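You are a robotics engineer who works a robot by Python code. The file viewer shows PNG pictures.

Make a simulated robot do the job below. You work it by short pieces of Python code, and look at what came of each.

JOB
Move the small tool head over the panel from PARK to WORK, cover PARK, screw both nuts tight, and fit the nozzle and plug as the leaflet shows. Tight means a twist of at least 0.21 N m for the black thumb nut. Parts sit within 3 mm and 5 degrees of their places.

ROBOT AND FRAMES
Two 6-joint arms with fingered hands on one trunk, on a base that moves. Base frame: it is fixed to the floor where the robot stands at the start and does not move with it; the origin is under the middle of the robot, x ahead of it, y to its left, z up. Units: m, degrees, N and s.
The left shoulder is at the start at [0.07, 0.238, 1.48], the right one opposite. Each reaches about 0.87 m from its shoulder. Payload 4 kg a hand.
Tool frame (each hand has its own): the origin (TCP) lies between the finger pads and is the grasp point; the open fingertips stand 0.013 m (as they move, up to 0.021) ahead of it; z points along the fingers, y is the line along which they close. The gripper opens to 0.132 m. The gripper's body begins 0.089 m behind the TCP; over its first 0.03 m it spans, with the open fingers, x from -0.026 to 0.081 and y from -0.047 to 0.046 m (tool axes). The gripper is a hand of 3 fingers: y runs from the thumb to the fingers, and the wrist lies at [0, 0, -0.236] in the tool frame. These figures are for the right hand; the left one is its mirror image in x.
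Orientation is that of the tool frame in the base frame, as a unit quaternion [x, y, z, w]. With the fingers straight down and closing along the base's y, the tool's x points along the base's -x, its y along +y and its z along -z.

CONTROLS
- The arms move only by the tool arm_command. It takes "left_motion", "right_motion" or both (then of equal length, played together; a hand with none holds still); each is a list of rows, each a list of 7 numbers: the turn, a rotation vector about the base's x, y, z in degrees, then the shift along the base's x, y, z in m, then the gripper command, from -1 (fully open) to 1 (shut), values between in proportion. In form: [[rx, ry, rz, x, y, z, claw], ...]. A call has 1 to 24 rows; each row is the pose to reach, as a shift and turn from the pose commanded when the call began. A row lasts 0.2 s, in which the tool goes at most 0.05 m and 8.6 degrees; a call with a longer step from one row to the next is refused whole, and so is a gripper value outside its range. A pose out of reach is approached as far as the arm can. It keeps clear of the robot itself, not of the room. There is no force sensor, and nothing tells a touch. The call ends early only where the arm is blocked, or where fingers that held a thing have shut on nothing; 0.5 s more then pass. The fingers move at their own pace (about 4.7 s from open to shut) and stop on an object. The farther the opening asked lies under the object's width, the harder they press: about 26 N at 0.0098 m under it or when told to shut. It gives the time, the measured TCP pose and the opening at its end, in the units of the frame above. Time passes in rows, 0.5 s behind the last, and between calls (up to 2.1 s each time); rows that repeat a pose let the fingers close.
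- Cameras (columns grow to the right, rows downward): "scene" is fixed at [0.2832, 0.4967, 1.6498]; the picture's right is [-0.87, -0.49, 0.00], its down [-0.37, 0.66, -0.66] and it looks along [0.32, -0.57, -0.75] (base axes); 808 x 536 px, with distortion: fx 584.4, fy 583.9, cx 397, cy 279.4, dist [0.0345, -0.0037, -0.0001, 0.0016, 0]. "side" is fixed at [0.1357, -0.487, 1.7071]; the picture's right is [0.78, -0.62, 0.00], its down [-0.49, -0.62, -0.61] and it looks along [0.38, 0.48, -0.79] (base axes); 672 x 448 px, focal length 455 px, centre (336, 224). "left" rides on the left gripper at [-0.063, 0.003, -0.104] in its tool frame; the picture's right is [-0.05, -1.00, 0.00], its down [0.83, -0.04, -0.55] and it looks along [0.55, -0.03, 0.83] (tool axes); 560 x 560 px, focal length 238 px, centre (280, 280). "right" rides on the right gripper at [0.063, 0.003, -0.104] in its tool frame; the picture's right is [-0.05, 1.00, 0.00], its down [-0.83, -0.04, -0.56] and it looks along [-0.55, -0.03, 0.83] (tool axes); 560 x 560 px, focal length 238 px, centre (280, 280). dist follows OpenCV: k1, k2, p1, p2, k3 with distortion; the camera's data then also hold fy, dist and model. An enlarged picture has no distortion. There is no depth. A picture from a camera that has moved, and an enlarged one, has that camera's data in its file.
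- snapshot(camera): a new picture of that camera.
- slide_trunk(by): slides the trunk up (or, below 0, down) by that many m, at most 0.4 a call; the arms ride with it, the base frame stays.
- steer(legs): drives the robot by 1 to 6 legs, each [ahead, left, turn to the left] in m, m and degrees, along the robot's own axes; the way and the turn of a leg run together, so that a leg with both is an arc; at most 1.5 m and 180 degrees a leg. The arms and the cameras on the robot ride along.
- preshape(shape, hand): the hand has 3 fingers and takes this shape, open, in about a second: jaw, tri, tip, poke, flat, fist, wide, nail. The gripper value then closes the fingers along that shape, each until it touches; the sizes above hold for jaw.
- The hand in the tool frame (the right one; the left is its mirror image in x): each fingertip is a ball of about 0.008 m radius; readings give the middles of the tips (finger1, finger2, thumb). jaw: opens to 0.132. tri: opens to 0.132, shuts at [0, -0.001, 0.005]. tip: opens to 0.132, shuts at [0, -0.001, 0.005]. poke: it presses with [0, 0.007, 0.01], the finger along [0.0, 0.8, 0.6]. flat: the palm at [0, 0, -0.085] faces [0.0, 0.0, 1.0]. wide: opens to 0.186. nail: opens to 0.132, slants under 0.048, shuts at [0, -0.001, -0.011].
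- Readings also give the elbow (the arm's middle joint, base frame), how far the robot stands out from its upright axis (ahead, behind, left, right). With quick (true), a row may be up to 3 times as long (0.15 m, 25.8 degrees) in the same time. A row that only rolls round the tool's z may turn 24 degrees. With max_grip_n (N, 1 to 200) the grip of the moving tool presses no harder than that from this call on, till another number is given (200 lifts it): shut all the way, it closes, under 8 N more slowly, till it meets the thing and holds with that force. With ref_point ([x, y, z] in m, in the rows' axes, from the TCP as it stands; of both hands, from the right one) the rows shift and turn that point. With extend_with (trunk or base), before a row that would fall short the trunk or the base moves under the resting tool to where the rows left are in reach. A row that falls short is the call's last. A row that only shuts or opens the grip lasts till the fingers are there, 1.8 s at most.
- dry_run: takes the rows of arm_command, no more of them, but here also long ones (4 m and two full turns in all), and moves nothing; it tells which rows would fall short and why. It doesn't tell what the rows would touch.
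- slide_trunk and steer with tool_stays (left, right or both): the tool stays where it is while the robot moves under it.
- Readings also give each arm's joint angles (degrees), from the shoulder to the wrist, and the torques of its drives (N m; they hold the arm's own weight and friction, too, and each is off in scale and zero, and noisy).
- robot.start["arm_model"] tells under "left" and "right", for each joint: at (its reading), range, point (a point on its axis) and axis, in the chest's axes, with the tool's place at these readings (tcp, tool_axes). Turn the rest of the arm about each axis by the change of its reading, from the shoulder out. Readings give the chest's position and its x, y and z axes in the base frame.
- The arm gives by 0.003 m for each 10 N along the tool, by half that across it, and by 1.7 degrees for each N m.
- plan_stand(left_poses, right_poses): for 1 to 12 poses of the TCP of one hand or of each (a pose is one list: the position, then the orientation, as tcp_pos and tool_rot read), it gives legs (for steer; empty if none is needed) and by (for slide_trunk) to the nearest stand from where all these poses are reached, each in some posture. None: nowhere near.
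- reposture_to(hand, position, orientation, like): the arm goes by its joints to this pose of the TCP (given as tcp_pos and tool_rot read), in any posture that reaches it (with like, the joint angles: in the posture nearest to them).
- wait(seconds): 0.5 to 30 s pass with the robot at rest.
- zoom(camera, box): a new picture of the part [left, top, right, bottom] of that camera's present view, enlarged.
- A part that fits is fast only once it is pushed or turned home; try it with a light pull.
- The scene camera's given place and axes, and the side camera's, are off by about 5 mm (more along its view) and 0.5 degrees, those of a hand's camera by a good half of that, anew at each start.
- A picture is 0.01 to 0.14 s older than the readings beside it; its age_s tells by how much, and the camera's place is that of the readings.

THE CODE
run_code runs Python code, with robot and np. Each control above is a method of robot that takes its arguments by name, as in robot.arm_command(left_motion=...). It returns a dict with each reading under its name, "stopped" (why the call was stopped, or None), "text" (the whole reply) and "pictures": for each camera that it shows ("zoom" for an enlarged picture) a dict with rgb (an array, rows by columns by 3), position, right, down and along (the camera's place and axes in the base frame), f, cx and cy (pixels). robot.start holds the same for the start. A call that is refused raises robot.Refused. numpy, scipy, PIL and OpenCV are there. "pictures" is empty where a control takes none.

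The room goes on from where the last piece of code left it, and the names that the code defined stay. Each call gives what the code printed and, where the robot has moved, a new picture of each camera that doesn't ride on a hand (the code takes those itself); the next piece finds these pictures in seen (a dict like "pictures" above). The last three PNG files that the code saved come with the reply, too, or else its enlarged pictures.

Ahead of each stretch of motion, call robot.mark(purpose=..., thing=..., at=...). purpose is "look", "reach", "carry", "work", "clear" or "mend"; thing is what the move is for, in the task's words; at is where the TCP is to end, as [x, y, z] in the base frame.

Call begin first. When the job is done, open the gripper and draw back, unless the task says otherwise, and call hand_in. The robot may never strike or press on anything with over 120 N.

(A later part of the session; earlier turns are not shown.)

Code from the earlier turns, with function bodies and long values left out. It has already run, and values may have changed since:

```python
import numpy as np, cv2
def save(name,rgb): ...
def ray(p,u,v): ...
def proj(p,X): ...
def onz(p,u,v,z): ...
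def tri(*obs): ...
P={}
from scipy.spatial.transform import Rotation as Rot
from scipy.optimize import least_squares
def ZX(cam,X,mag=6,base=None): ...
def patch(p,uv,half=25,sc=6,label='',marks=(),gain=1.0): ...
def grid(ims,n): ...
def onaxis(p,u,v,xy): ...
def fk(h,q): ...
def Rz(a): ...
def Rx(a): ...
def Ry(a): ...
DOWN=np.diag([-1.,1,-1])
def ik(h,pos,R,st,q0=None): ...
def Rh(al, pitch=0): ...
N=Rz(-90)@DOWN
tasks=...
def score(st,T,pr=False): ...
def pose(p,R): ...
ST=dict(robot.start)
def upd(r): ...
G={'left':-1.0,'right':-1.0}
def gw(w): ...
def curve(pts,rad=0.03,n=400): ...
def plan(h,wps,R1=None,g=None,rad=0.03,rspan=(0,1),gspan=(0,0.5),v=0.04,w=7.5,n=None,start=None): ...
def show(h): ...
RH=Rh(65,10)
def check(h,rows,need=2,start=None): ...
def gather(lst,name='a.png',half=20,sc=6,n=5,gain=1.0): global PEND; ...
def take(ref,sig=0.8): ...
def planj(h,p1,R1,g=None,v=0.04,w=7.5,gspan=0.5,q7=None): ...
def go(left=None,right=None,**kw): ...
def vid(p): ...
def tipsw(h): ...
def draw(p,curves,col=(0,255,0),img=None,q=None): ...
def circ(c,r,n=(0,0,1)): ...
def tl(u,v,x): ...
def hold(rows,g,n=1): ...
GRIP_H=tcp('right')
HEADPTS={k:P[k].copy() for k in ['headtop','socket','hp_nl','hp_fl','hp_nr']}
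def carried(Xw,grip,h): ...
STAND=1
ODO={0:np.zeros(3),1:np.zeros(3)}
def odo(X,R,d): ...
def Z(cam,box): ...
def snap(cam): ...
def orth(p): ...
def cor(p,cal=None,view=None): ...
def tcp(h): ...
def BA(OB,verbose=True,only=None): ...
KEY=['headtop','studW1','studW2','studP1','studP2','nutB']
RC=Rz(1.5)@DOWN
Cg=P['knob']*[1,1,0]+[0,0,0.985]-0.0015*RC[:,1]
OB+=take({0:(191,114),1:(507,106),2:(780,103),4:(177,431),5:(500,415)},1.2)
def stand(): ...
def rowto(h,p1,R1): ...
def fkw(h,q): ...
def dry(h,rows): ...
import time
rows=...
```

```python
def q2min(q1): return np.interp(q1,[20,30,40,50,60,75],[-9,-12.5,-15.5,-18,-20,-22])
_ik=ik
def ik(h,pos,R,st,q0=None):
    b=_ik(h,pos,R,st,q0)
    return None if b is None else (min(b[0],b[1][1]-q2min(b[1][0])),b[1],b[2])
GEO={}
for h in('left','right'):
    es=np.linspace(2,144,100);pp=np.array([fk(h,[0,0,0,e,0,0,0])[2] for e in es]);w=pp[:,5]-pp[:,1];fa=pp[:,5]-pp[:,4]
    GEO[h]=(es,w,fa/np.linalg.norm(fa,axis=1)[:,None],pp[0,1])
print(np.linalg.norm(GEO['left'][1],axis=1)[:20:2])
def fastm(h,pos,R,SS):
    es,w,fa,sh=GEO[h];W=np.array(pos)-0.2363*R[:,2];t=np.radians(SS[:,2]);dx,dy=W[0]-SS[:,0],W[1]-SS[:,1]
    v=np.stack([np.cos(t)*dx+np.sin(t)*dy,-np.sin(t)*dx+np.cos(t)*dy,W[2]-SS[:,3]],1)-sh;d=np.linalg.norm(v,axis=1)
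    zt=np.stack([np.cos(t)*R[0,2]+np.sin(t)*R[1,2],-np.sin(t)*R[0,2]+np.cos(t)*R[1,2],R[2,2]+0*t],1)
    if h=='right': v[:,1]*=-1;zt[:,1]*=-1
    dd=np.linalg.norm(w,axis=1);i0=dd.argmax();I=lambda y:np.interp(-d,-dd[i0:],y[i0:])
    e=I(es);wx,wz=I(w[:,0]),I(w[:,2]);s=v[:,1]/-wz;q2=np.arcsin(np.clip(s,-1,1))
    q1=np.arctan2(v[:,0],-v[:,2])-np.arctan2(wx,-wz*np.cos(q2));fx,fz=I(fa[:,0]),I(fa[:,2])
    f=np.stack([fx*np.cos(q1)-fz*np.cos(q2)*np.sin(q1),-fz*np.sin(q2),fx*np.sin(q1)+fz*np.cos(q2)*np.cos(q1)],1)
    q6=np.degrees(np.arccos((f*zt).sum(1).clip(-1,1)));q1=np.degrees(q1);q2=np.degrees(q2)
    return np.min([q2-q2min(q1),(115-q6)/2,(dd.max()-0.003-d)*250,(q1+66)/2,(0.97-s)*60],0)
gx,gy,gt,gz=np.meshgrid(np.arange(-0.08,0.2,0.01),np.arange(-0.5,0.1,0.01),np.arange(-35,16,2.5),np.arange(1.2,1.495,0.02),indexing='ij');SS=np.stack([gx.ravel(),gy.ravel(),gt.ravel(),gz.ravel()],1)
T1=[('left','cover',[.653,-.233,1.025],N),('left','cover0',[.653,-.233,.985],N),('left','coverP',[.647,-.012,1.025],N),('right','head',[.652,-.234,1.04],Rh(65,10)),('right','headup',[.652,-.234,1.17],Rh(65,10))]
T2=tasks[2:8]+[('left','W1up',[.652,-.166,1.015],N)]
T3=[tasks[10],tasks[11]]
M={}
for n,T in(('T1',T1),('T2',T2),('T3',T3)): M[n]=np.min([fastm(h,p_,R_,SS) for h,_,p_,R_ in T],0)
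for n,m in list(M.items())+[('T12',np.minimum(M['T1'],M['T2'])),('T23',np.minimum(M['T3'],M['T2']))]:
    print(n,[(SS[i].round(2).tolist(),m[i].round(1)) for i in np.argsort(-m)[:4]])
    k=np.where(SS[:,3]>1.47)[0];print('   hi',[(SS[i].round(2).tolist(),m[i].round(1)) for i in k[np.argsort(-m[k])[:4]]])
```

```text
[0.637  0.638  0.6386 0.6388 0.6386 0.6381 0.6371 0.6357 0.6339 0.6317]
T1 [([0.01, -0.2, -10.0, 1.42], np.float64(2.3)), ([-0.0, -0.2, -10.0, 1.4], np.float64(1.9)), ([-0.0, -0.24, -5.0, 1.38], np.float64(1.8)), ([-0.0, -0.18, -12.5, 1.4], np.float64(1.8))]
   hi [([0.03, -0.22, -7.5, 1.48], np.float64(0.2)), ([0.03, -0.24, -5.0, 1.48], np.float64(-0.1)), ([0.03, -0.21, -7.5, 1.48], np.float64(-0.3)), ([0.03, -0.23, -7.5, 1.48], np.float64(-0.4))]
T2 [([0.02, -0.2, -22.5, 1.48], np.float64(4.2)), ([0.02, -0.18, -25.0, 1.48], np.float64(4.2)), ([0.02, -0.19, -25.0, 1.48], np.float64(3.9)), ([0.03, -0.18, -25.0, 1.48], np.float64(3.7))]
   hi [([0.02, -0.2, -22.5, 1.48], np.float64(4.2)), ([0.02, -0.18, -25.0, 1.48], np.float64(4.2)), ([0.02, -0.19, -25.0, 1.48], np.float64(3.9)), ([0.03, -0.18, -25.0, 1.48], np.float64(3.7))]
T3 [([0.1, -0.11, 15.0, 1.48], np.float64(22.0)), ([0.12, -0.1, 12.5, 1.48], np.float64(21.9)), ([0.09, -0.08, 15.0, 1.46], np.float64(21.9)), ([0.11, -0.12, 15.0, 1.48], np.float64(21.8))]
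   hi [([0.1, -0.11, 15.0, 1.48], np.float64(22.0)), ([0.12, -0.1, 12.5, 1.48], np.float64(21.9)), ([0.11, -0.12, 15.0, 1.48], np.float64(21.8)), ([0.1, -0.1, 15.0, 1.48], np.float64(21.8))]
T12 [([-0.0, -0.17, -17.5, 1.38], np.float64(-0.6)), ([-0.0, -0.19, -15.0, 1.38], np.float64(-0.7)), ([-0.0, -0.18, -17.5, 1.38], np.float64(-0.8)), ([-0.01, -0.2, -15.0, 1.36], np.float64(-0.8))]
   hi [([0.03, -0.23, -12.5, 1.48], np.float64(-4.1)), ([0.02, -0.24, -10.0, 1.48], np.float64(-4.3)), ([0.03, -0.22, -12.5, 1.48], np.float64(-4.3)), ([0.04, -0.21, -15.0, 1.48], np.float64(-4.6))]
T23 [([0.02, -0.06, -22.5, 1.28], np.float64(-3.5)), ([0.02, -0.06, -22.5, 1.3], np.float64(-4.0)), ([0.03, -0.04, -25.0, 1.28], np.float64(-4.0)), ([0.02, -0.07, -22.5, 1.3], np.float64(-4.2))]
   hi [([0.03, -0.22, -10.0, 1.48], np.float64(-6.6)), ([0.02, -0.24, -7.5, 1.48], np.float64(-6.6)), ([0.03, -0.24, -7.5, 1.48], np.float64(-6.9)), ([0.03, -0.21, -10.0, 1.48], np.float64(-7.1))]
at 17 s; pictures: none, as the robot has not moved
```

```python
groups={'coverpick':T1[:2],'place':T1[2:]+[('left','coverP0',[.647,-.012,.985],N)],'tray':[t for t in T2 if t[1] in('nutA','nutB','noz')],'W2':T2[:2],'W1':T2[-1:],'nozW':[('left','nozW',[.60,-.234,1.035],N),('left','nozW0',[.575,-.234,1.04],N)],'plug':T3[:1],'plugin':T3[1:]}
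th=np.arange(-32,9,3.0)
for xy in((0.078,-0.228),(0.055,-0.225),(0.04,-0.22),(0.03,-0.2)):
    S_=np.array([[xy[0],xy[1],t,1.479] for t in th]);print(xy,'\n           ',th.astype(int))
    for n,T in groups.items(): print('%10s'%n,np.min([fastm(h,p_,R_,S_) for h,_,p_,R_ in T],0).round().astype(int))
```

```text
(0.078, -0.228) 
            [-32 -29 -26 -23 -20 -17 -14 -11  -8  -5  -2   1   4   7]
 coverpick [  3   3   3   4   4   1  -1  -4  -6  -8 -10 -11 -12 -13]
     place [-20 -19 -18 -16 -14 -12 -10  -7  -4   0   3   6   6   3]
      tray [-8 -6 -4 -1  2  6  8  7  6  4  3  1 -1 -3]
        W2 [  4   5   4   2  -1  -3  -5  -7  -9 -10 -11 -11 -14 -17]
        W1 [  5   4   4   4   4   5   5   2   0  -3  -5  -7  -9 -10]
      nozW [ -1   0   0  -1  -6 -10 -13 -17 -20 -22 -25 -27 -29 -31]
      plug [-22 -20 -19 -17 -15 -14 -12  -9  -7  -5  -2   0   3   6]
    plugin [-15 -12  -9  -7  -4  -2   1   3   4   6   8  10  13  16]
(0.055, -0.225) 
            [-32 -29 -26 -23 -20 -17 -14 -11  -8  -5  -2   1   4   7]
 coverpick [  4   4   4   5   6   4   1  -1  -3  -5  -6  -7  -7 -11]
     place [-16 -15 -14 -13 -11  -9  -7  -5  -3   0   4   8   7   5]
      tray [-6 -4 -1  2  5  5  5  4  2  1 -1 -2 -4 -6]
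        W2 [  5   6   7   5   2   0  -2  -4  -5  -5  -8 -11 -14 -18]
        W1 [ 5  5  5  5  5  6  7  5  2  0 -2 -4 -5 -6]
      nozW [  0   0   0   1  -3  -7 -11 -14 -16 -19 -21 -23 -24 -26]
      plug [-17 -18 -18 -16 -15 -13 -11  -9  -6  -4  -1   1   4   7]
    plugin [-20 -17 -14 -12  -9  -6  -4  -1   1   4   6   9  11  13]
(0.04, -0.22) 
            [-32 -29 -26 -23 -20 -17 -14 -11  -8  -5  -2   1   4   7]
 coverpick [  4   5   5   6   7   5   3   1  -1  -3  -4  -6  -8 -11]
     place [-17 -15 -12 -10  -9  -7  -5  -3  -1   2   5   8   5   2]
      tray [-4 -2  1  4  5  4  3  2  0 -1 -3 -4 -6 -8]
        W2 [  6   7   8   6   4   2   0  -1  -4  -7 -10 -13 -15 -19]
        W1 [ 5  5  5  5  6  7  8  6  4  1  0 -2 -3 -4]
      nozW [  0   1   1   1  -3  -6  -9 -11 -14 -16 -18 -20 -21 -23]
      plug [-15 -13 -15 -14 -14 -12 -10  -8  -5  -3  -1   2   5   8]
    plugin [-23 -20 -17 -15 -12  -9  -7  -4  -2   1   3   6   8  11]
(0.03, -0.2) 
            [-32 -29 -26 -23 -20 -17 -14 -11  -8  -5  -2   1   4   7]
 coverpick [  5   5   6   7   8   5   3   1  -1  -4  -7 -10 -13 -15]
     place [-19 -17 -14 -12  -9  -6  -4  -1   1   4   6   6   3   0]
      tray [-3 -1  2  5  5  5  3  2  1 -1 -2 -4 -6 -8]
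        W2 [  7   8   9   6   4   1  -2  -5  -8 -11 -14 -17 -20 -23]
        W1 [ 5  5  6  6  7  8  8  5  3  1  0  0 -3 -6]
      nozW [  1   1   2   0  -3  -6  -9 -11 -13 -15 -17 -19 -20 -21]
      plug [-13 -11 -11 -11 -11 -10  -7  -5  -3  -1   2   5   8  10]
    plugin [-25 -22 -20 -17 -14 -12  -9  -6  -4  -1   1   4   6   8]
at 17 s; pictures: none, as the robot has not moved
```

```python
def drive(legs,**kw):
    global STAND
    r=upd(robot.steer(legs=legs,**kw));ODO[STAND+1]=ODO[STAND].copy();STAND+=1
    print(r['stopped'],ST['robot x, y, heading'],np.round(stand(),3));return r
def safe(**kw):
    t=robot.dry_run(**{h+'_motion':np.array(r).tolist() for h,r in kw.items()})['text']
    ok=all([check(h,r,1) for h,r in kw.items()]) and t.startswith('every row is in reach')
    if not ok: print(t)
    return ok
G['left']=gw(0.048)
robot.mark(purpose='reach',thing='cover',at=Cg.tolist())
drive([[-0.024,0,-7.2]]);show('left')
Cg=P['knob']*[1,1,0]+[0,0,0.985]-0.0010*RC[:,1]
rows=plan('left',[Cg+[0,0,0.036]],RC,None,v=0.03)
assert safe(left=rows)
r=go(left=rows);print(Cg)
save('b.png',snap('left')['rgb'])
gather([('left',k) for k in ['studW1','studW2','cov_fl','cov_fr','cov_nl','cov_nr','br_fr','studP2']],half=75,sc=2,n=4,gain=1.2)
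```

```text
None [0.0504, -0.2216, -20.1] [  0.054  -0.223 -20.176   1.479]
left [ 0.5701 -0.2152  1.0314] z [-0.0038  0.0024 -1.    ] y [0.2127 0.9771 0.0016] w 0.0472 q [14.4, -9.6, 0.0, 96.9, -9.9, -111.3, 96.6] tau [16.05, -1.22, -0.1, 6.12, 0.1, 0.1, 0.03] tips [[-0.0129, 0.0321, 0.0063], [0.0122, 0.0302, 0.0063], [0.0001, -0.0329, 0.0048]]
left 4 margins [0, 2, 5, 7] [  30.   -5.    0.   73.   -5. -103.  113.]
every row is in reach
left fingertips at the last pose, as now bent (base frame): [[0.666, -0.197, 1.012], [0.642, -0.199, 1.012], [0.656, -0.263, 1.015]]
Traceback (most recent call last):
  File "code33", line 15, in <module>
    assert safe(left=rows)
           ~~~~^^^^^^^^^^^
AssertionError
at 19 s; pictures: scene, side
```

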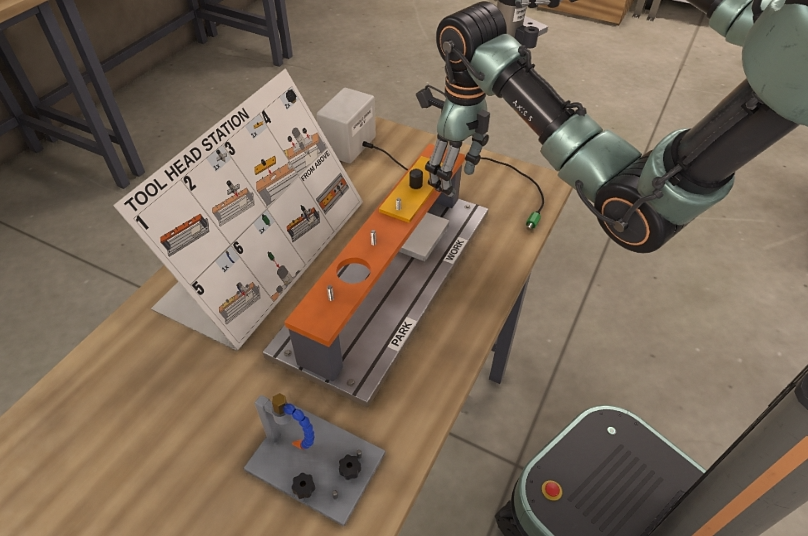

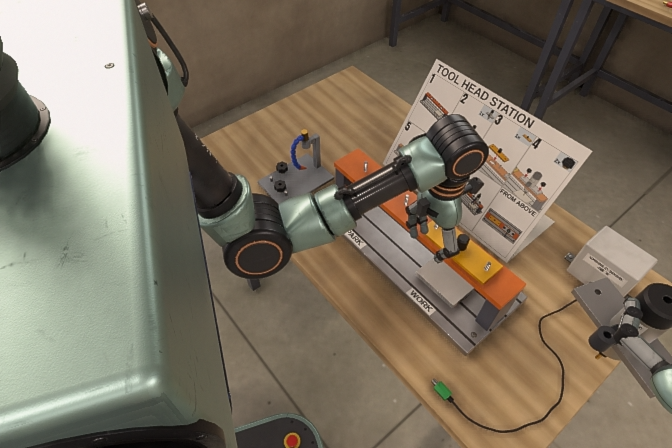

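```python
save('b.png',snap('left')['rgb'])
gather([('left',k) for k in ['studW1','studW2','cov_fl','cov_fr','cov_nl','cov_nr','br_nr','bolt_nr']],half=75,sc=2,n=4,gain=1.2)
```

```text
at 19 s; pictures: b.png, a.png
```

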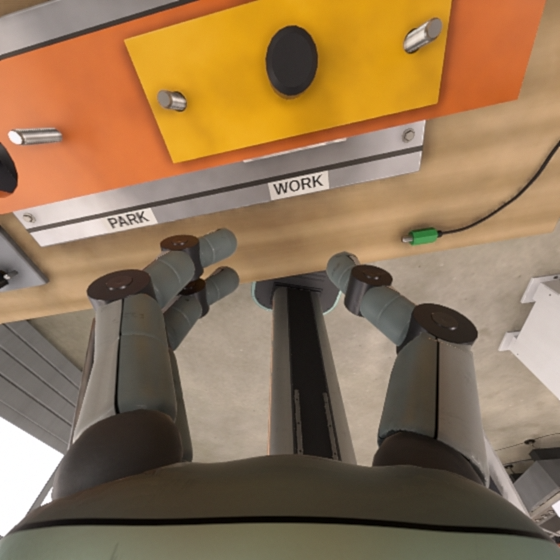

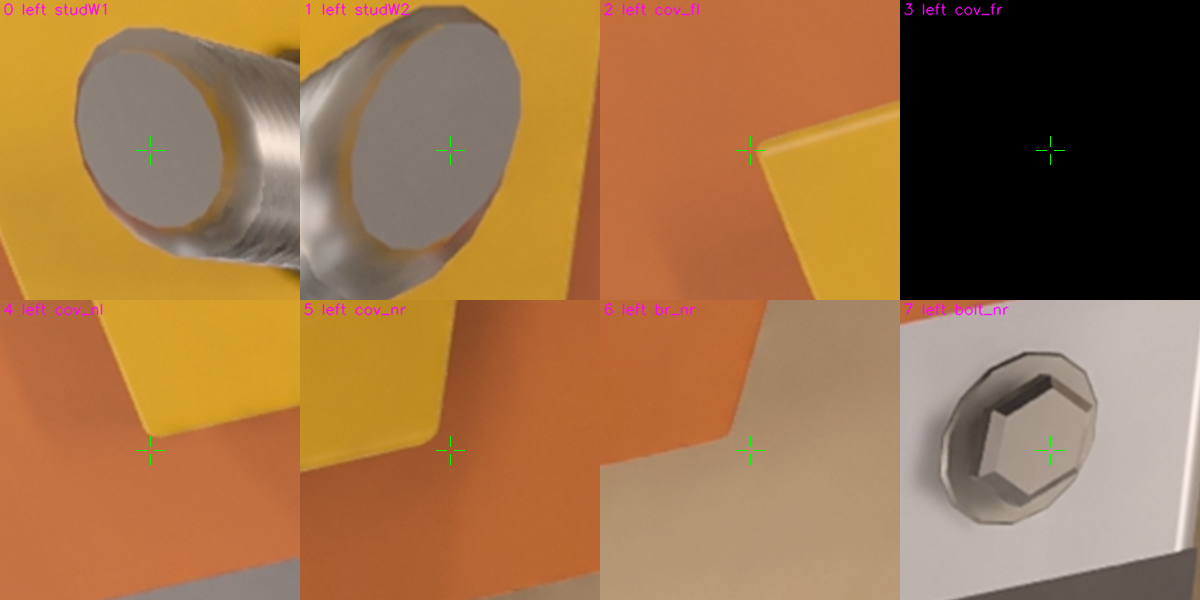

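```python
OB+=take({0:(151,139),1:(436,136),2:(756,147),4:(149,439),5:(437,442),6:(729,437),7:(1041,443)},1.2)
BA(OB,verbose=False,only=KEY)
def safe(**kw):
    t=robot.dry_run(**{h+'_motion':np.array(r).tolist() for h,r in kw.items()})['text']
    ok=all([check(h,r,0) for h,r in kw.items()]) and t.startswith('every row is in reach')
    if not ok: print(t)
    return ok
Cg=P['knob']*[1,1,0]+[0,0,0.985]-0.0010*RC[:,1]
robot.mark(purpose='reach',thing='cover',at=Cg.tolist())
rows=plan('left',[Cg+[0,0,0.036],Cg+[0,0,0.018]],RC,None,v=0.03,rspan=(0,0.7),rad=0.02)
assert safe(left=rows)
r=go(left=rows);e=tcp('left')[0]-(Cg+[0,0,0.018]);print(e);assert np.linalg.norm(e)<0.005
rows=hold(plan('left',[Cg],RC,gw(0.034),v=0.01,gspan=(0,1)),1.0,2);assert safe(left=rows)
r=go(left=rows,max_grip_n=15);print(Cg);GRIP_C=tcp('left')
L3=snap('left');save('b.png',L3['rgb'])
gather([('left',k) for k in ['studW1','studW2','cov_fl','cov_fr']]+[('side',k) for k in ['cov_nl','cov_nr','cov_fr','knob']],half=75,sc=2,n=4,gain=1.2)
```

```text
rms 0.4055306211847414 [] odo {0: array([0., 0., 0.]), 1: array([ 0.0006, -0.0008, -0.0017]), 2: array([-0.0001, -0.0004, -0.0024])} [0.001  0.0015 0.0022 0.0012 0.0021 0.0032]
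headtop [ 0.6478 -0.0117  1.0609] [0.0012 0.001  0.0014]
nutB [0.5113 0.2283 0.8513] [0.0013 0.0014 0.0017]
studP1 [0.6461 0.0547 0.9834] [0.0012 0.0011 0.0015]
studP2 [ 0.6497 -0.0777  0.9834] [0.0012 0.0009 0.0015]
studW1 [ 0.652  -0.166   0.9834] [0.0012 0.0009 0.0015]
studW2 [ 0.6555 -0.2981  0.9834] [0.0013 0.0008 0.0015]
left 5 margins [0, 2, 5, 7, 7] [ 29.  -5.   0.  70.  -5. -99. 114.]
left [ 0.6554 -0.2301  1.0008] z [-0.004 -0.    -1.   ] y [-0.0216  0.9998  0.    ] w 0.0472 q [29.0, -5.0, 0.0, 70.9, -4.3, -99.9, 113.1] tau [19.75, -0.92, -0.17, 6.0, 0.09, 0.07, -0.09] tips [[-0.0129, 0.0321, 0.0063], [0.0122, 0.0316, 0.0061], [0.0001, -0.0329, 0.0048]]
[ 0.0017  0.0028 -0.0022]
left 5 margins [7, 7, 7, 7, 7] [ 29.  -5.   0.  68.  -5. -97. 114.]
left [ 0.6535 -0.2341  0.9821] z [ 0.004  -0.0019 -1.    ] y [-0.0296  0.9996 -0.0021] w 0.0165 q [28.2, -5.5, 0.0, 69.1, -4.9, -96.8, 113.9] tau [22.14, -0.71, 0.0, 6.93, 0.11, 0.08, -0.06] tips [[-0.012, 0.0149, 0.0046], [0.0114, 0.0155, 0.0048], [0.0001, -0.0165, 0.0043]]
[ 0.6537 -0.2329  0.985 ]
at 24 s; pictures: scene, side, b.png, a.png
```

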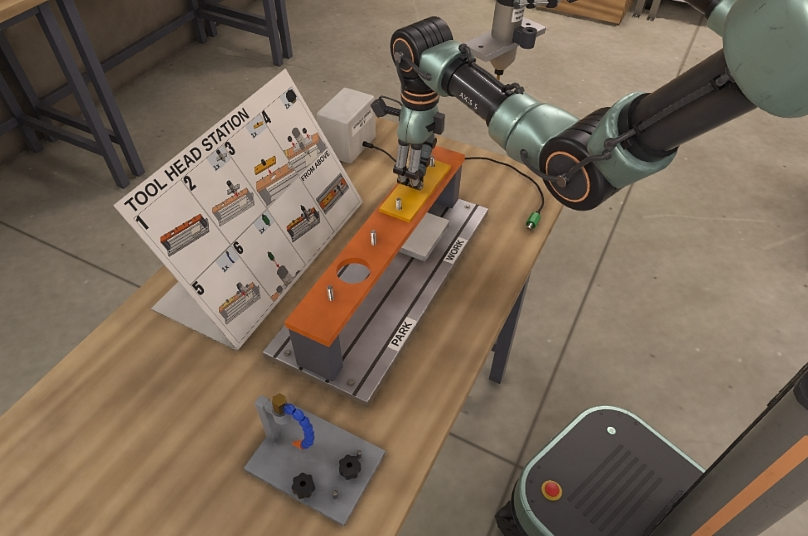

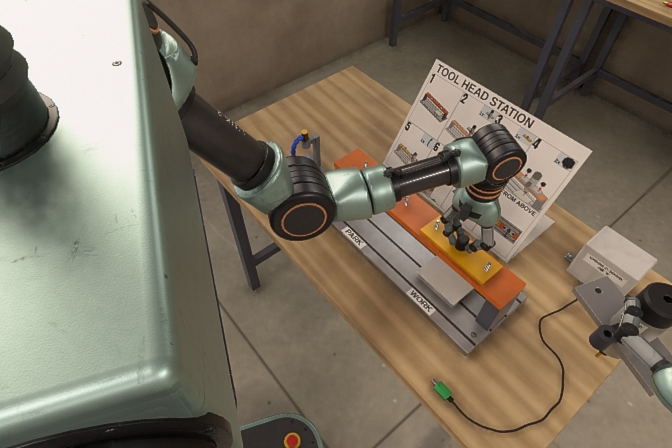

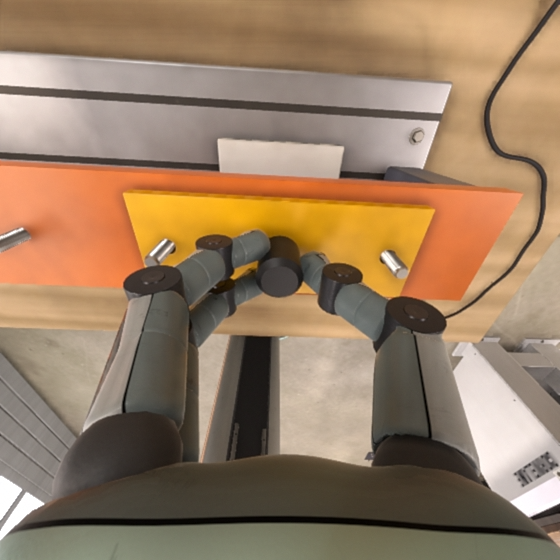

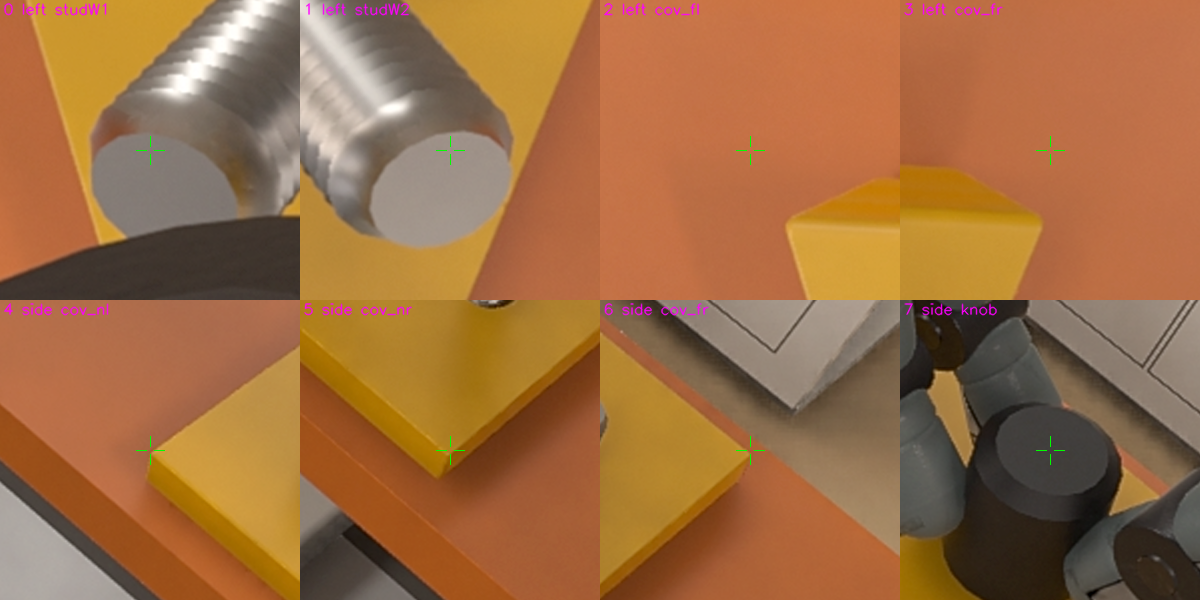

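```python
OB+=take({0:(165,190),1:(441,189)},1.5)
def cmdpos(h,n=8):
    out=[]
    for i in range(n):
        d=np.array([(i+.5)/n,((3*i)%n+.5)/n,((5*i)%n+.5)/n])*0.001-0.0005
        t=dry(h,[[0,0,0,*d,G[h]]]);out.append(np.array(eval(t.split('(base frame): ')[1].split('\n')[0]))-d)
    T=np.mean(out,0);R=Rot.from_quat(ST[h+'_tool_rot']).as_matrix()
    return (T-np.array(ST[h+'_fingertips'])@R.T).mean(0)
for h in('left','right'):
    print(h,cmdpos(h)-ST[h+'_tcp_pos'],'fk',fkw(h,ST[h+'_joint angles'])[0]-tcp(h)[0])
print(ST['text'])
gather([('left',k) for k in ['br_fr','br_nr']],half=75,sc=2,n=4,gain=1.2)
```

```text
left [ 0.0002 -0.0004  0.0025] fk [ 0.0008 -0.0008  0.0048]
right [-0.001   0.0001  0.    ] fk [-0.0012  0.0004  0.0037]
clock: 23.8
left_tcp_pos: [0.6536, -0.2324, 0.9821]
left_tool_rot: [-0.016, 1.0, -0.001, 0.002]
left_gripper_width: 0.0165
left_shape: jaw
left_fingertips: [[-0.012, 0.0149, 0.0046], [0.0114, 0.0155, 0.0048], [0.0001, -0.0165, 0.0043]]
left_joint angles: [28.2, -5.5, 0.0, 69.1, -4.9, -96.8, 113.9]
left_joint torques: [22.14, -0.71, 0.0, 6.93, 0.11, 0.08, -0.06]
left_elbow: [0.3553, -0.1062, 1.2131]
right_tcp_pos: [0.6263, -0.5302, 1.1885]
right_tool_rot: [0.71, 0.291, 0.593, -0.244]
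right_gripper_width: 0.046
right_shape: jaw
right_fingertips: [[0.0116, 0.0319, 0.005], [-0.0116, 0.0312, 0.0048], [0.0005, -0.03, 0.004]]
right_joint angles: [24.0, 9.3, 0.0, 76.8, 83.4, -69.7, 15.6]
right_joint torques: [13.49, 1.59, 0.05, 12.51, 2.44, 1.24, 0.2]
right_elbow: [0.1633, -0.5675, 1.2034]
left joints allow a turn about the tool's z of: [280.0, -50.0]
trunk travel left (down, up): [-0.925, 0.015]
robot x, y, heading: [0.0506, -0.2216, -20.1]
stands out: [0.695, 0.266, 0.297, 0.363]
chest position: [0.0576, -0.2222, 1.4782]
chest axes: [[0.9393, -0.343, -0.0048], [0.343, 0.9393, 0.0005], [0.0044, -0.0021, 1.0]]
at 24 s; pictures: scene, side, a.png
```

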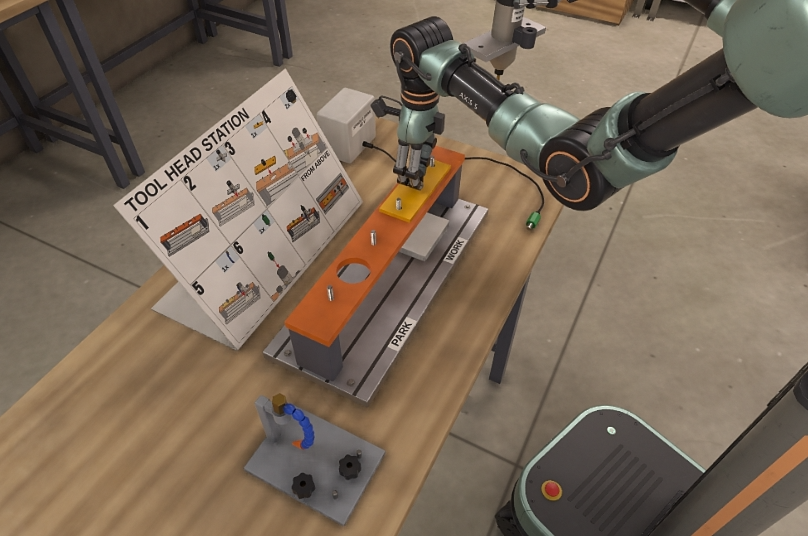

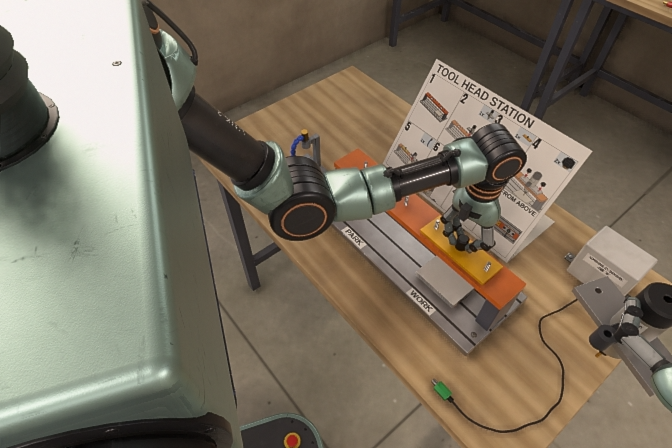

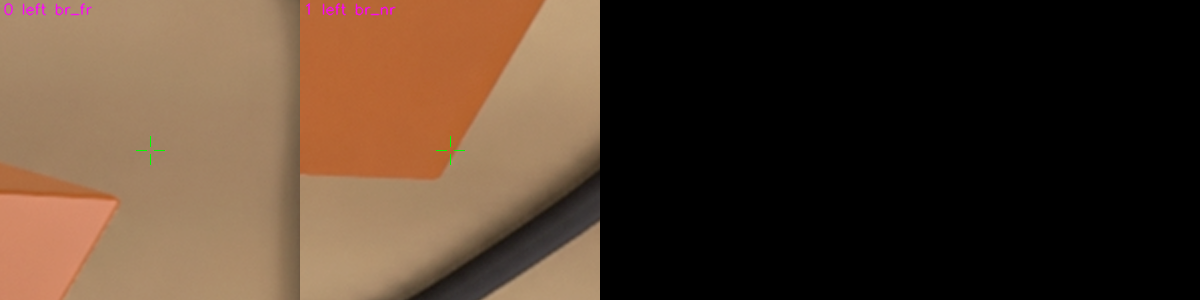

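```python
OB+=take({0:(121,200),1:(441,179)},1.5)
robot.mark(purpose='carry',thing='cover',at=[0.617,-0.016,1.034])
rows=np.array([[0,0,0,0,0,z,1] for z in (0.004,0.013,0.026,0.040,0.050)]);assert safe(left=rows)
r=go(left=rows);L4=snap('left')
print('in-hand change',np.abs(L4['rgb'][195:260,240:330].astype(int)-L3['rgb'][195:260,240:330]).mean())
assert ST['left_gripper_width']>0.012
save('b.png',np.hstack([L3['rgb'],L4['rgb']]))
drive([[0,0,21]]);show('left');show('right')
save('c.png',np.hstack([snap('left')['rgb'],snap('right')['rgb']]))
BA(OB,verbose=False,only=KEY)
gather([('left',k) for k in ['studP1','studP2','nutB','nutA']]+[('right',k) for k in ['studW1','studW2','studP1','hex']],half=75,sc=2,n=4,gain=1.2)
```

```text
left 5 margins [6, 6, 6, 6, 6] [  29.   -6.    0.   76.   -5. -105.  113.]
left [ 0.6534 -0.233   1.035 ] z [ 0.006  -0.0019 -1.    ] y [-0.0296  0.9996 -0.0021] w 0.0166 q [29.1, -5.9, 0.0, 77.0, -5.4, -105.5, 113.3] tau [21.62, -0.88, -0.01, 7.08, 0.03, 0.04, -0.02] tips [[-0.012, 0.0149, 0.0046], [0.0114, 0.0155, 0.0048], [0.0, -0.0171, 0.0023]]
in-hand change 17.246438746438745
None [0.0535, -0.2197, 0.7] [ 0.058 -0.222  0.423  1.48 ]
left [ 0.6195 -0.0218  1.0346] z [ 0.0078  0.0015 -1.    ] y [-0.382   0.9242 -0.0016] w 0.0174 q [29.0, -5.9, 0.0, 77.0, -5.4, -105.4, 113.3] tau [22.25, -1.44, -0.02, 7.06, -0.1, 0.0, -0.04] tips [[-0.0122, 0.0138, 0.0054], [0.0114, 0.0155, 0.0048], [0.0, -0.0171, 0.0023]]
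right [ 0.6972 -0.3122  1.189 ] z [ 0.4122  0.8938 -0.1766] y [ 0.908  -0.419  -0.0012] w 0.0459 q [24.0, 9.3, 0.0, 76.8, 83.4, -69.7, 15.6] tau [13.8, 1.59, -0.19, 12.82, 2.49, 1.26, 0.16] tips [[0.0116, 0.0319, 0.005], [-0.0116, 0.0312, 0.0048], [0.0005, -0.03, 0.004]]
rms 0.4075225827261585 [] odo {0: array([0., 0., 0.]), 1: array([ 0.0002, -0.0002, -0.0019]), 2: array([ 0.0004,  0.0003, -0.0022]), 3: array([ 0.0004,  0.0003, -0.0022])} [0.001  0.0015 0.0022 0.0011 0.002  0.003  0.0051 0.0054 0.0076]
headtop [ 0.6477 -0.0123  1.0612] [0.0011 0.0009 0.0014]
nutB [0.5114 0.2274 0.8521] [0.0012 0.0012 0.0016]
studP1 [0.646  0.054  0.9839] [0.0011 0.001  0.0015]
studP2 [ 0.6494 -0.0782  0.9839] [0.0011 0.0009 0.0015]
studW1 [ 0.6517 -0.1663  0.9839] [0.0012 0.0008 0.0015]
studW2 [ 0.6551 -0.2983  0.9839] [0.0012 0.0008 0.0015]
at 27 s; pictures: scene, side, b.png, c.png, a.png
```

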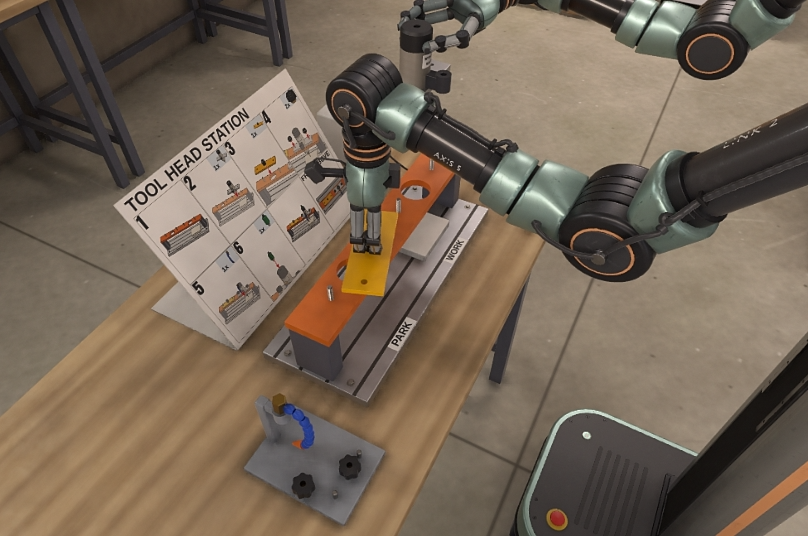

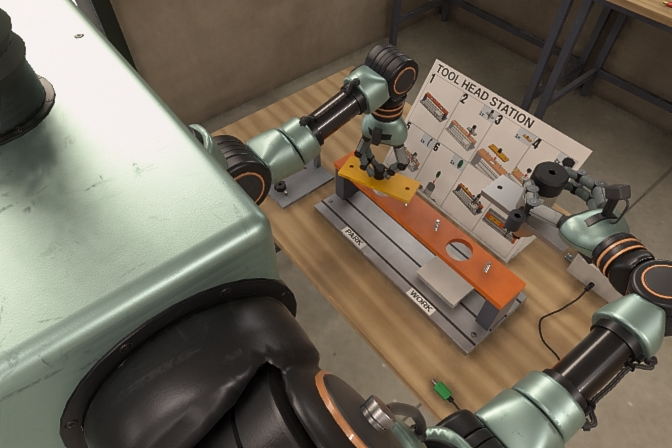

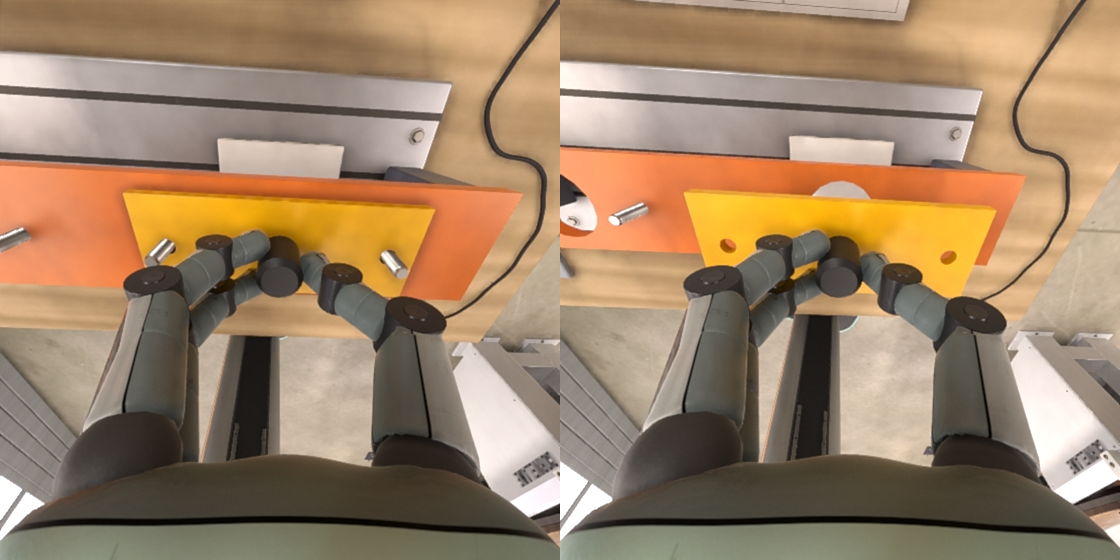

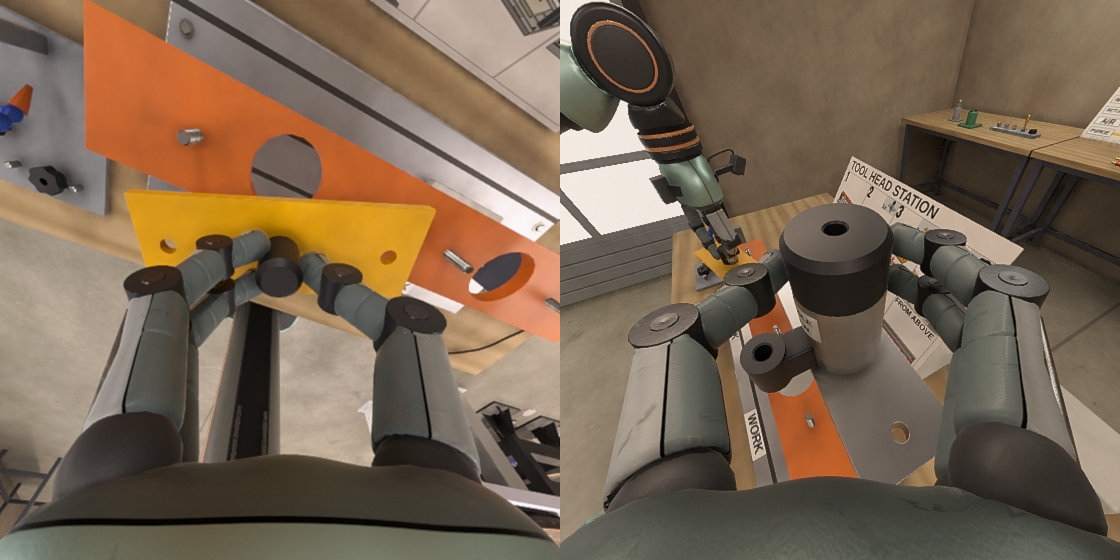

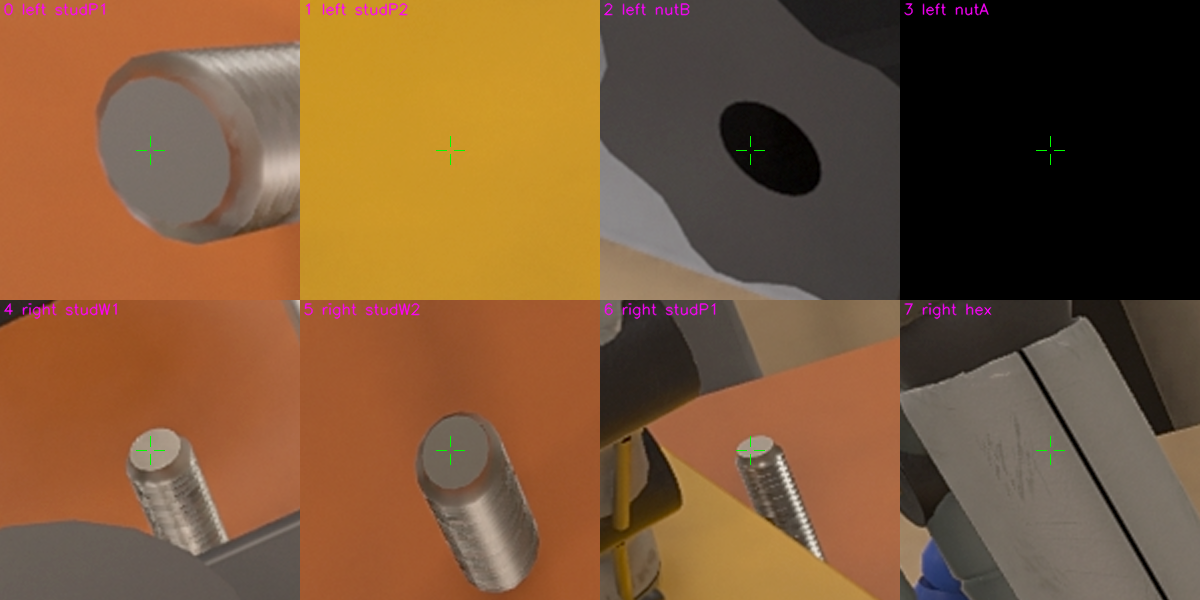

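```python
OB+=take({0:(165,151),2:(770,148),4:(155,449),5:(455,452),6:(755,445)},1.2)
BA(OB,verbose=False,only=KEY)
def frame(a,b,z):
    d=P[a]-P[b];yaw=np.degrees(np.arctan2(-d[0],d[1]));c=(P[a]+P[b])/2;c[2]=z;return c,Rz(yaw)
zp=np.mean([P[k][2] for k in('hp_nl','hp_fl','hp_nr')])
c0=(P['hp_fl']+P['hp_nr'])/2;Rh0=frame('hp_nl','hp_nr',zp)[1]
HM={k:Rh0.T@(P[k]-c0) for k in HEADPTS};HM['holeL']=np.array([0,0.066,0]);HM['holeR']=np.array([0,-0.066,0]);HM['hp_fr']=np.array([0.03,-0.083,0]);print(HM)
def setmodel(M_,c,R,pre='c_'):
    for k,v in M_.items(): P[pre+k]=c+R@v
def fitpose(M_,obs,c,R,pre='c_',prior=None):
    def f(x):
        Rr=Rot.from_rotvec(x[3:]).as_matrix()@R
        r=np.concatenate([(proj(cor(p),c+x[:3]+Rr@M_[k[len(pre):]])[0]-[u,v])/s for k,p,u,v,s in obs])
        return r if prior is None else np.r_[r,x/np.array(prior)]
    s=least_squares(f,np.zeros(6),x_scale=0.001);Rr=Rot.from_rotvec(s.x[3:]).as_matrix()@R
    print('res',s.fun.round(1),'\nsd',np.sqrt(np.diag(np.linalg.inv(s.jac.T@s.jac)))*[1,1,1,57,57,57],'\npose',c+s.x[:3],Rot.from_matrix(Rr).as_euler('xyz',degrees=True))
    return c+s.x[:3],Rr
p,R=tcp('right');cH=carried(c0,GRIP_H,'right');RHd=R@GRIP_H[1].T@Rh0;setmodel(HM,cH,RHd)
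gather([('side','c_'+k) for k in ['headtop','socket','hp_nl','hp_fl','hp_nr','holeL']]+[('scene','c_'+k) for k in ['headtop','socket']]+[('right','c_'+k) for k in ['headtop','socket','holeR']],half=100,sc=2,n=4,gain=1.4)
```

```text
rms 0.4093647826579659 [] odo {0: array([0., 0., 0.]), 1: array([ 0.0003, -0.0003, -0.0014]), 2: array([ 0.0004,  0.0002, -0.0016]), 3: array([ 0.0003,  0.0004, -0.0013])} [0.0009 0.0014 0.0021 0.001  0.0018 0.0027 0.0009 0.0014 0.0022]
headtop [ 0.6476 -0.0123  1.0613] [0.0011 0.0009 0.0014]
nutB [0.5114 0.2273 0.8519] [0.0012 0.0011 0.0016]
studP1 [0.6459 0.054  0.984 ] [0.0011 0.0009 0.0014]
studP2 [ 0.6494 -0.0782  0.984 ] [0.0011 0.0008 0.0014]
studW1 [ 0.6517 -0.1664  0.984 ] [0.0011 0.0008 0.0014]
studW2 [ 0.6551 -0.2983  0.984 ] [0.0012 0.0008 0.0014]
{'headtop': array([-0.0001, -0.0002,  0.0944]), 'socket': array([-0.0522,  0.    ,  0.0282]), 'hp_nl': array([-0.0298,  0.083 , -0.    ]), 'hp_fl': array([0.0298, 0.0829, 0.    ]), 'hp_nr': array([-0.0298, -0.0829, -0.    ]), 'holeL': array([0.   , 0.066, 0.   ]), 'holeR': array([ 0.   , -0.066,  0.   ]), 'hp_fr': array([ 0.03 , -0.083,  0.   ])}
at 27 s; pictures: a.png
```

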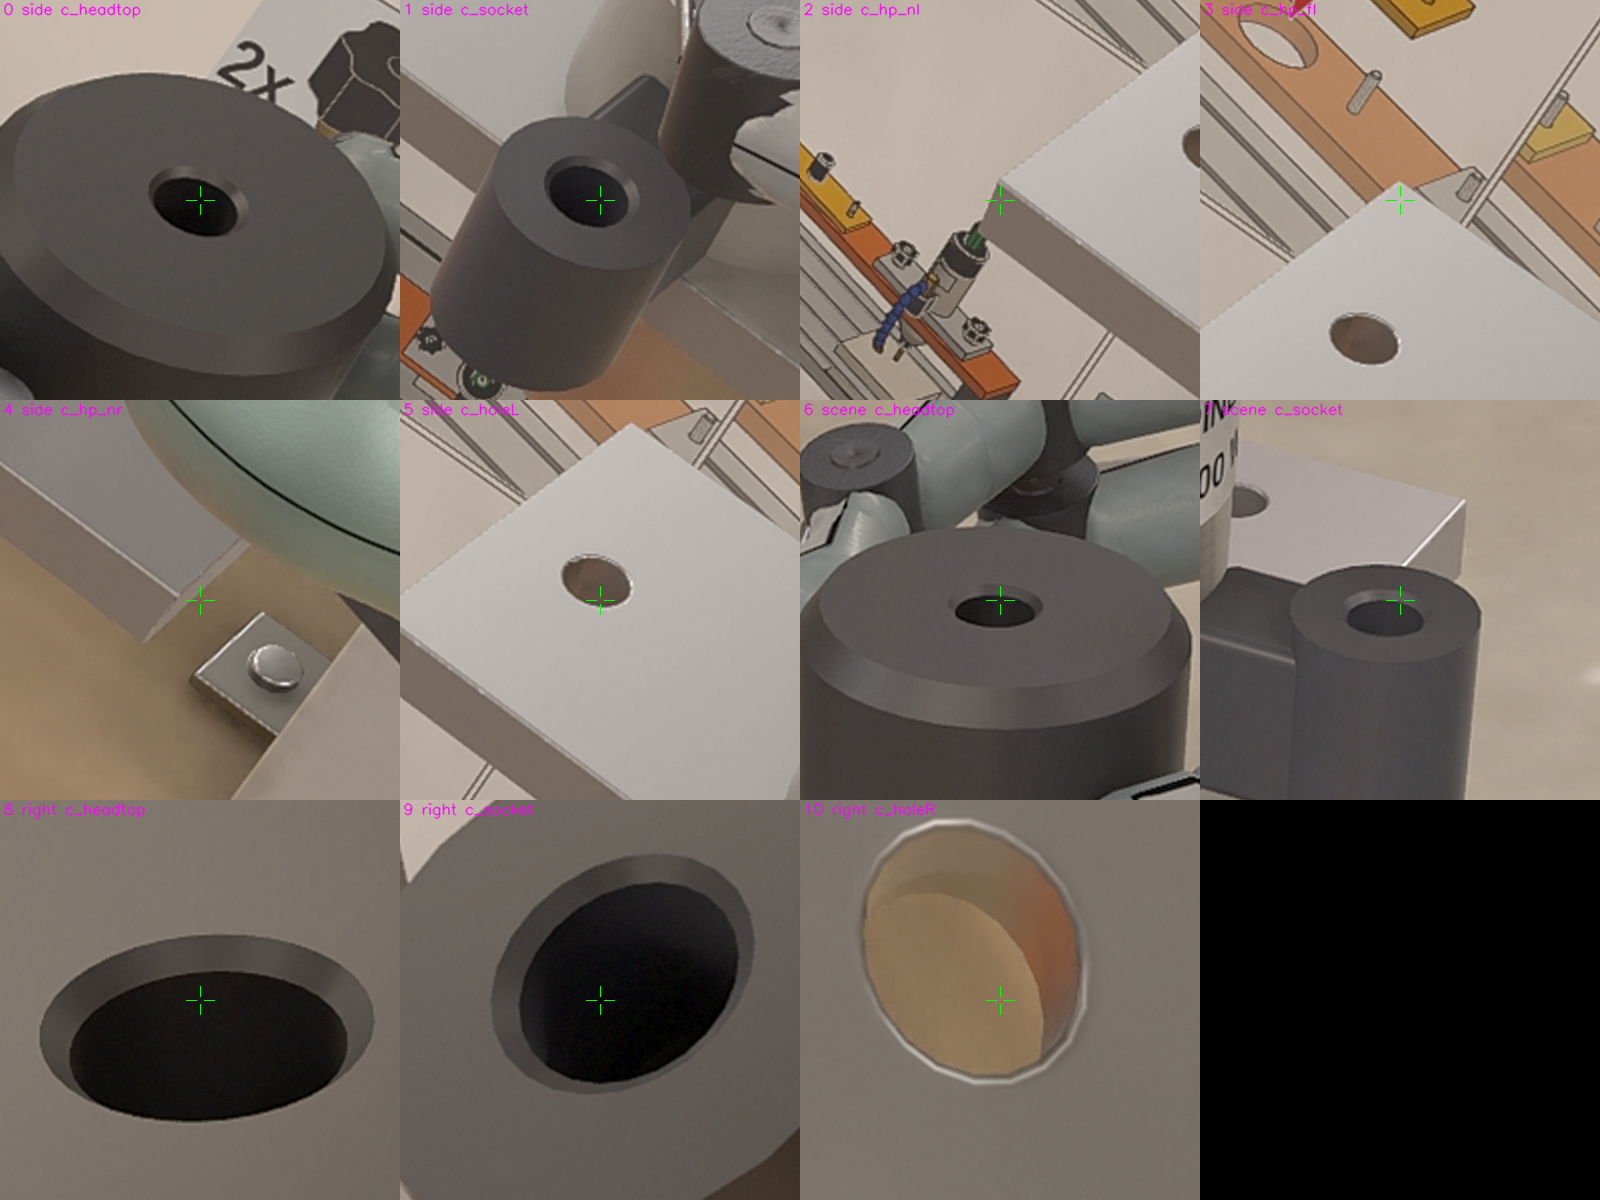

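```python
ob=take({0:(198,201),1:(593,191),2:(999,179),3:(1399,181),4:(178,597),5:(597,580),6:(995,606),7:(1385,612)},0.6)+take({8:(207,1027),9:(623,973),10:(975,951)},4)
cH,RHd=fitpose(HM,ob,cH,RHd)
cW,RW=frame('studW1','studW2',zp);print(cW,Rot.from_matrix(RW).as_euler('xyz',degrees=True))
def handfor(h,c,R,c1,R1):
    p,Rt=tcp(h);dR=R1@R.T;return c1+dR@(p-c),dR@Rt
pW,RtW=handfor('right',cH,RHd,cW,RW);print(pW,tcp('right')[0])
z=ZX('side',cW-[0,0,0.012],6);z2=ZX('scene',cH-[0,0,0.04],5)
save('a.png',draw(z,[circ(cW-[0,0,0.012],0.0235),circ(cW-[0,0,0.012],0.02)]))
```

```text
res [ 1.4  0.2 -2.2  0.9 -1.6  0.6  0.9 -1.   0.6 -0.2  0.1  1.3 -0.2 -0.7
  0.   0.7  1.1 -1.9 -0.1 -0.7  0.6 -0.3] 
sd [0.0001 0.0001 0.0001 0.0739 0.0897 0.0776] 
pose [ 0.7004 -0.3069  1.1152] [ 1.3338 -0.4321  1.7912]
[ 0.6534 -0.2323  0.9669] [0.     0.     1.4897]
[ 0.6512 -0.2344  1.0407] [ 0.6977 -0.3108  1.189 ]
at 27 s; pictures: a.png
```

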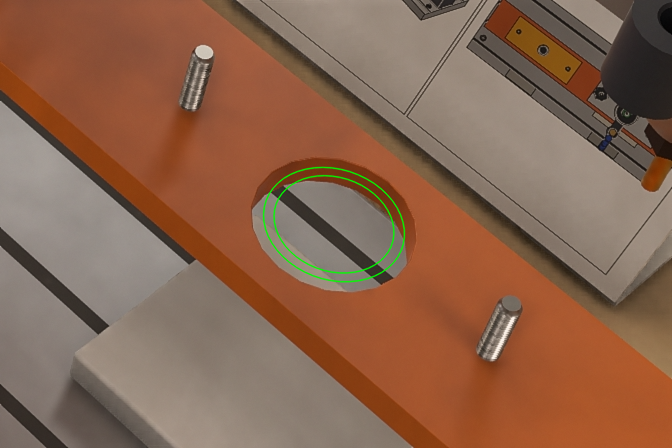

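```python
rows=plan('right',[pW+[0,0,0.14],pW+[0,0,0.039]],RtW,None,rad=0.03,v=0.025,rspan=(0,0.45));assert safe(right=rows)
robot.mark(purpose='carry',thing='tool head',at=pW.tolist())
g0=tcp('right');r=go(right=rows);print(pW+[0,0,0.039],cmdpos('right')-ST['right_tcp_pos'])
cH=carried(cH,g0,'right');RHd=tcp('right')[1]@g0[1].T@RHd;setmodel(HM,cH,RHd)
save('b.png',np.hstack([snap('left')['rgb'],snap('right')['rgb']]))
gather([('side','c_'+k) for k in ['headtop','socket','hp_nl','hp_fl','hp_nr','holeL']]+[('scene','c_'+k) for k in ['hp_nl','socket','holeL','hp_fl']]+[('right','c_'+k) for k in ['headtop','socket','holeR']]+[('right','studW2')],half=75,sc=2,n=5,gain=1.4)
```

```text
right 9 margins [18, 15, 12, 9, 8, 8, 8, 8, 8] [ 15.  -1.   0.  71.  78. -64.   1.]
right [ 0.6529 -0.2322  1.0786] z [ 0.4133  0.8878 -0.2025] y [ 0.9071 -0.421   0.0059] w 0.0459 q [15.2, -1.2, 0.0, 71.2, 77.8, -64.0, 1.0] tau [12.18, -0.85, -0.05, 12.98, 2.39, 0.08, 0.18] tips [[0.0116, 0.0319, 0.005], [-0.0116, 0.0312, 0.0048], [0.0005, -0.03, 0.004]]
[ 0.6512 -0.2344  1.0797] [-0.0009 -0.0002  0.0002]
at 30 s; pictures: scene, side, b.png, a.png
```

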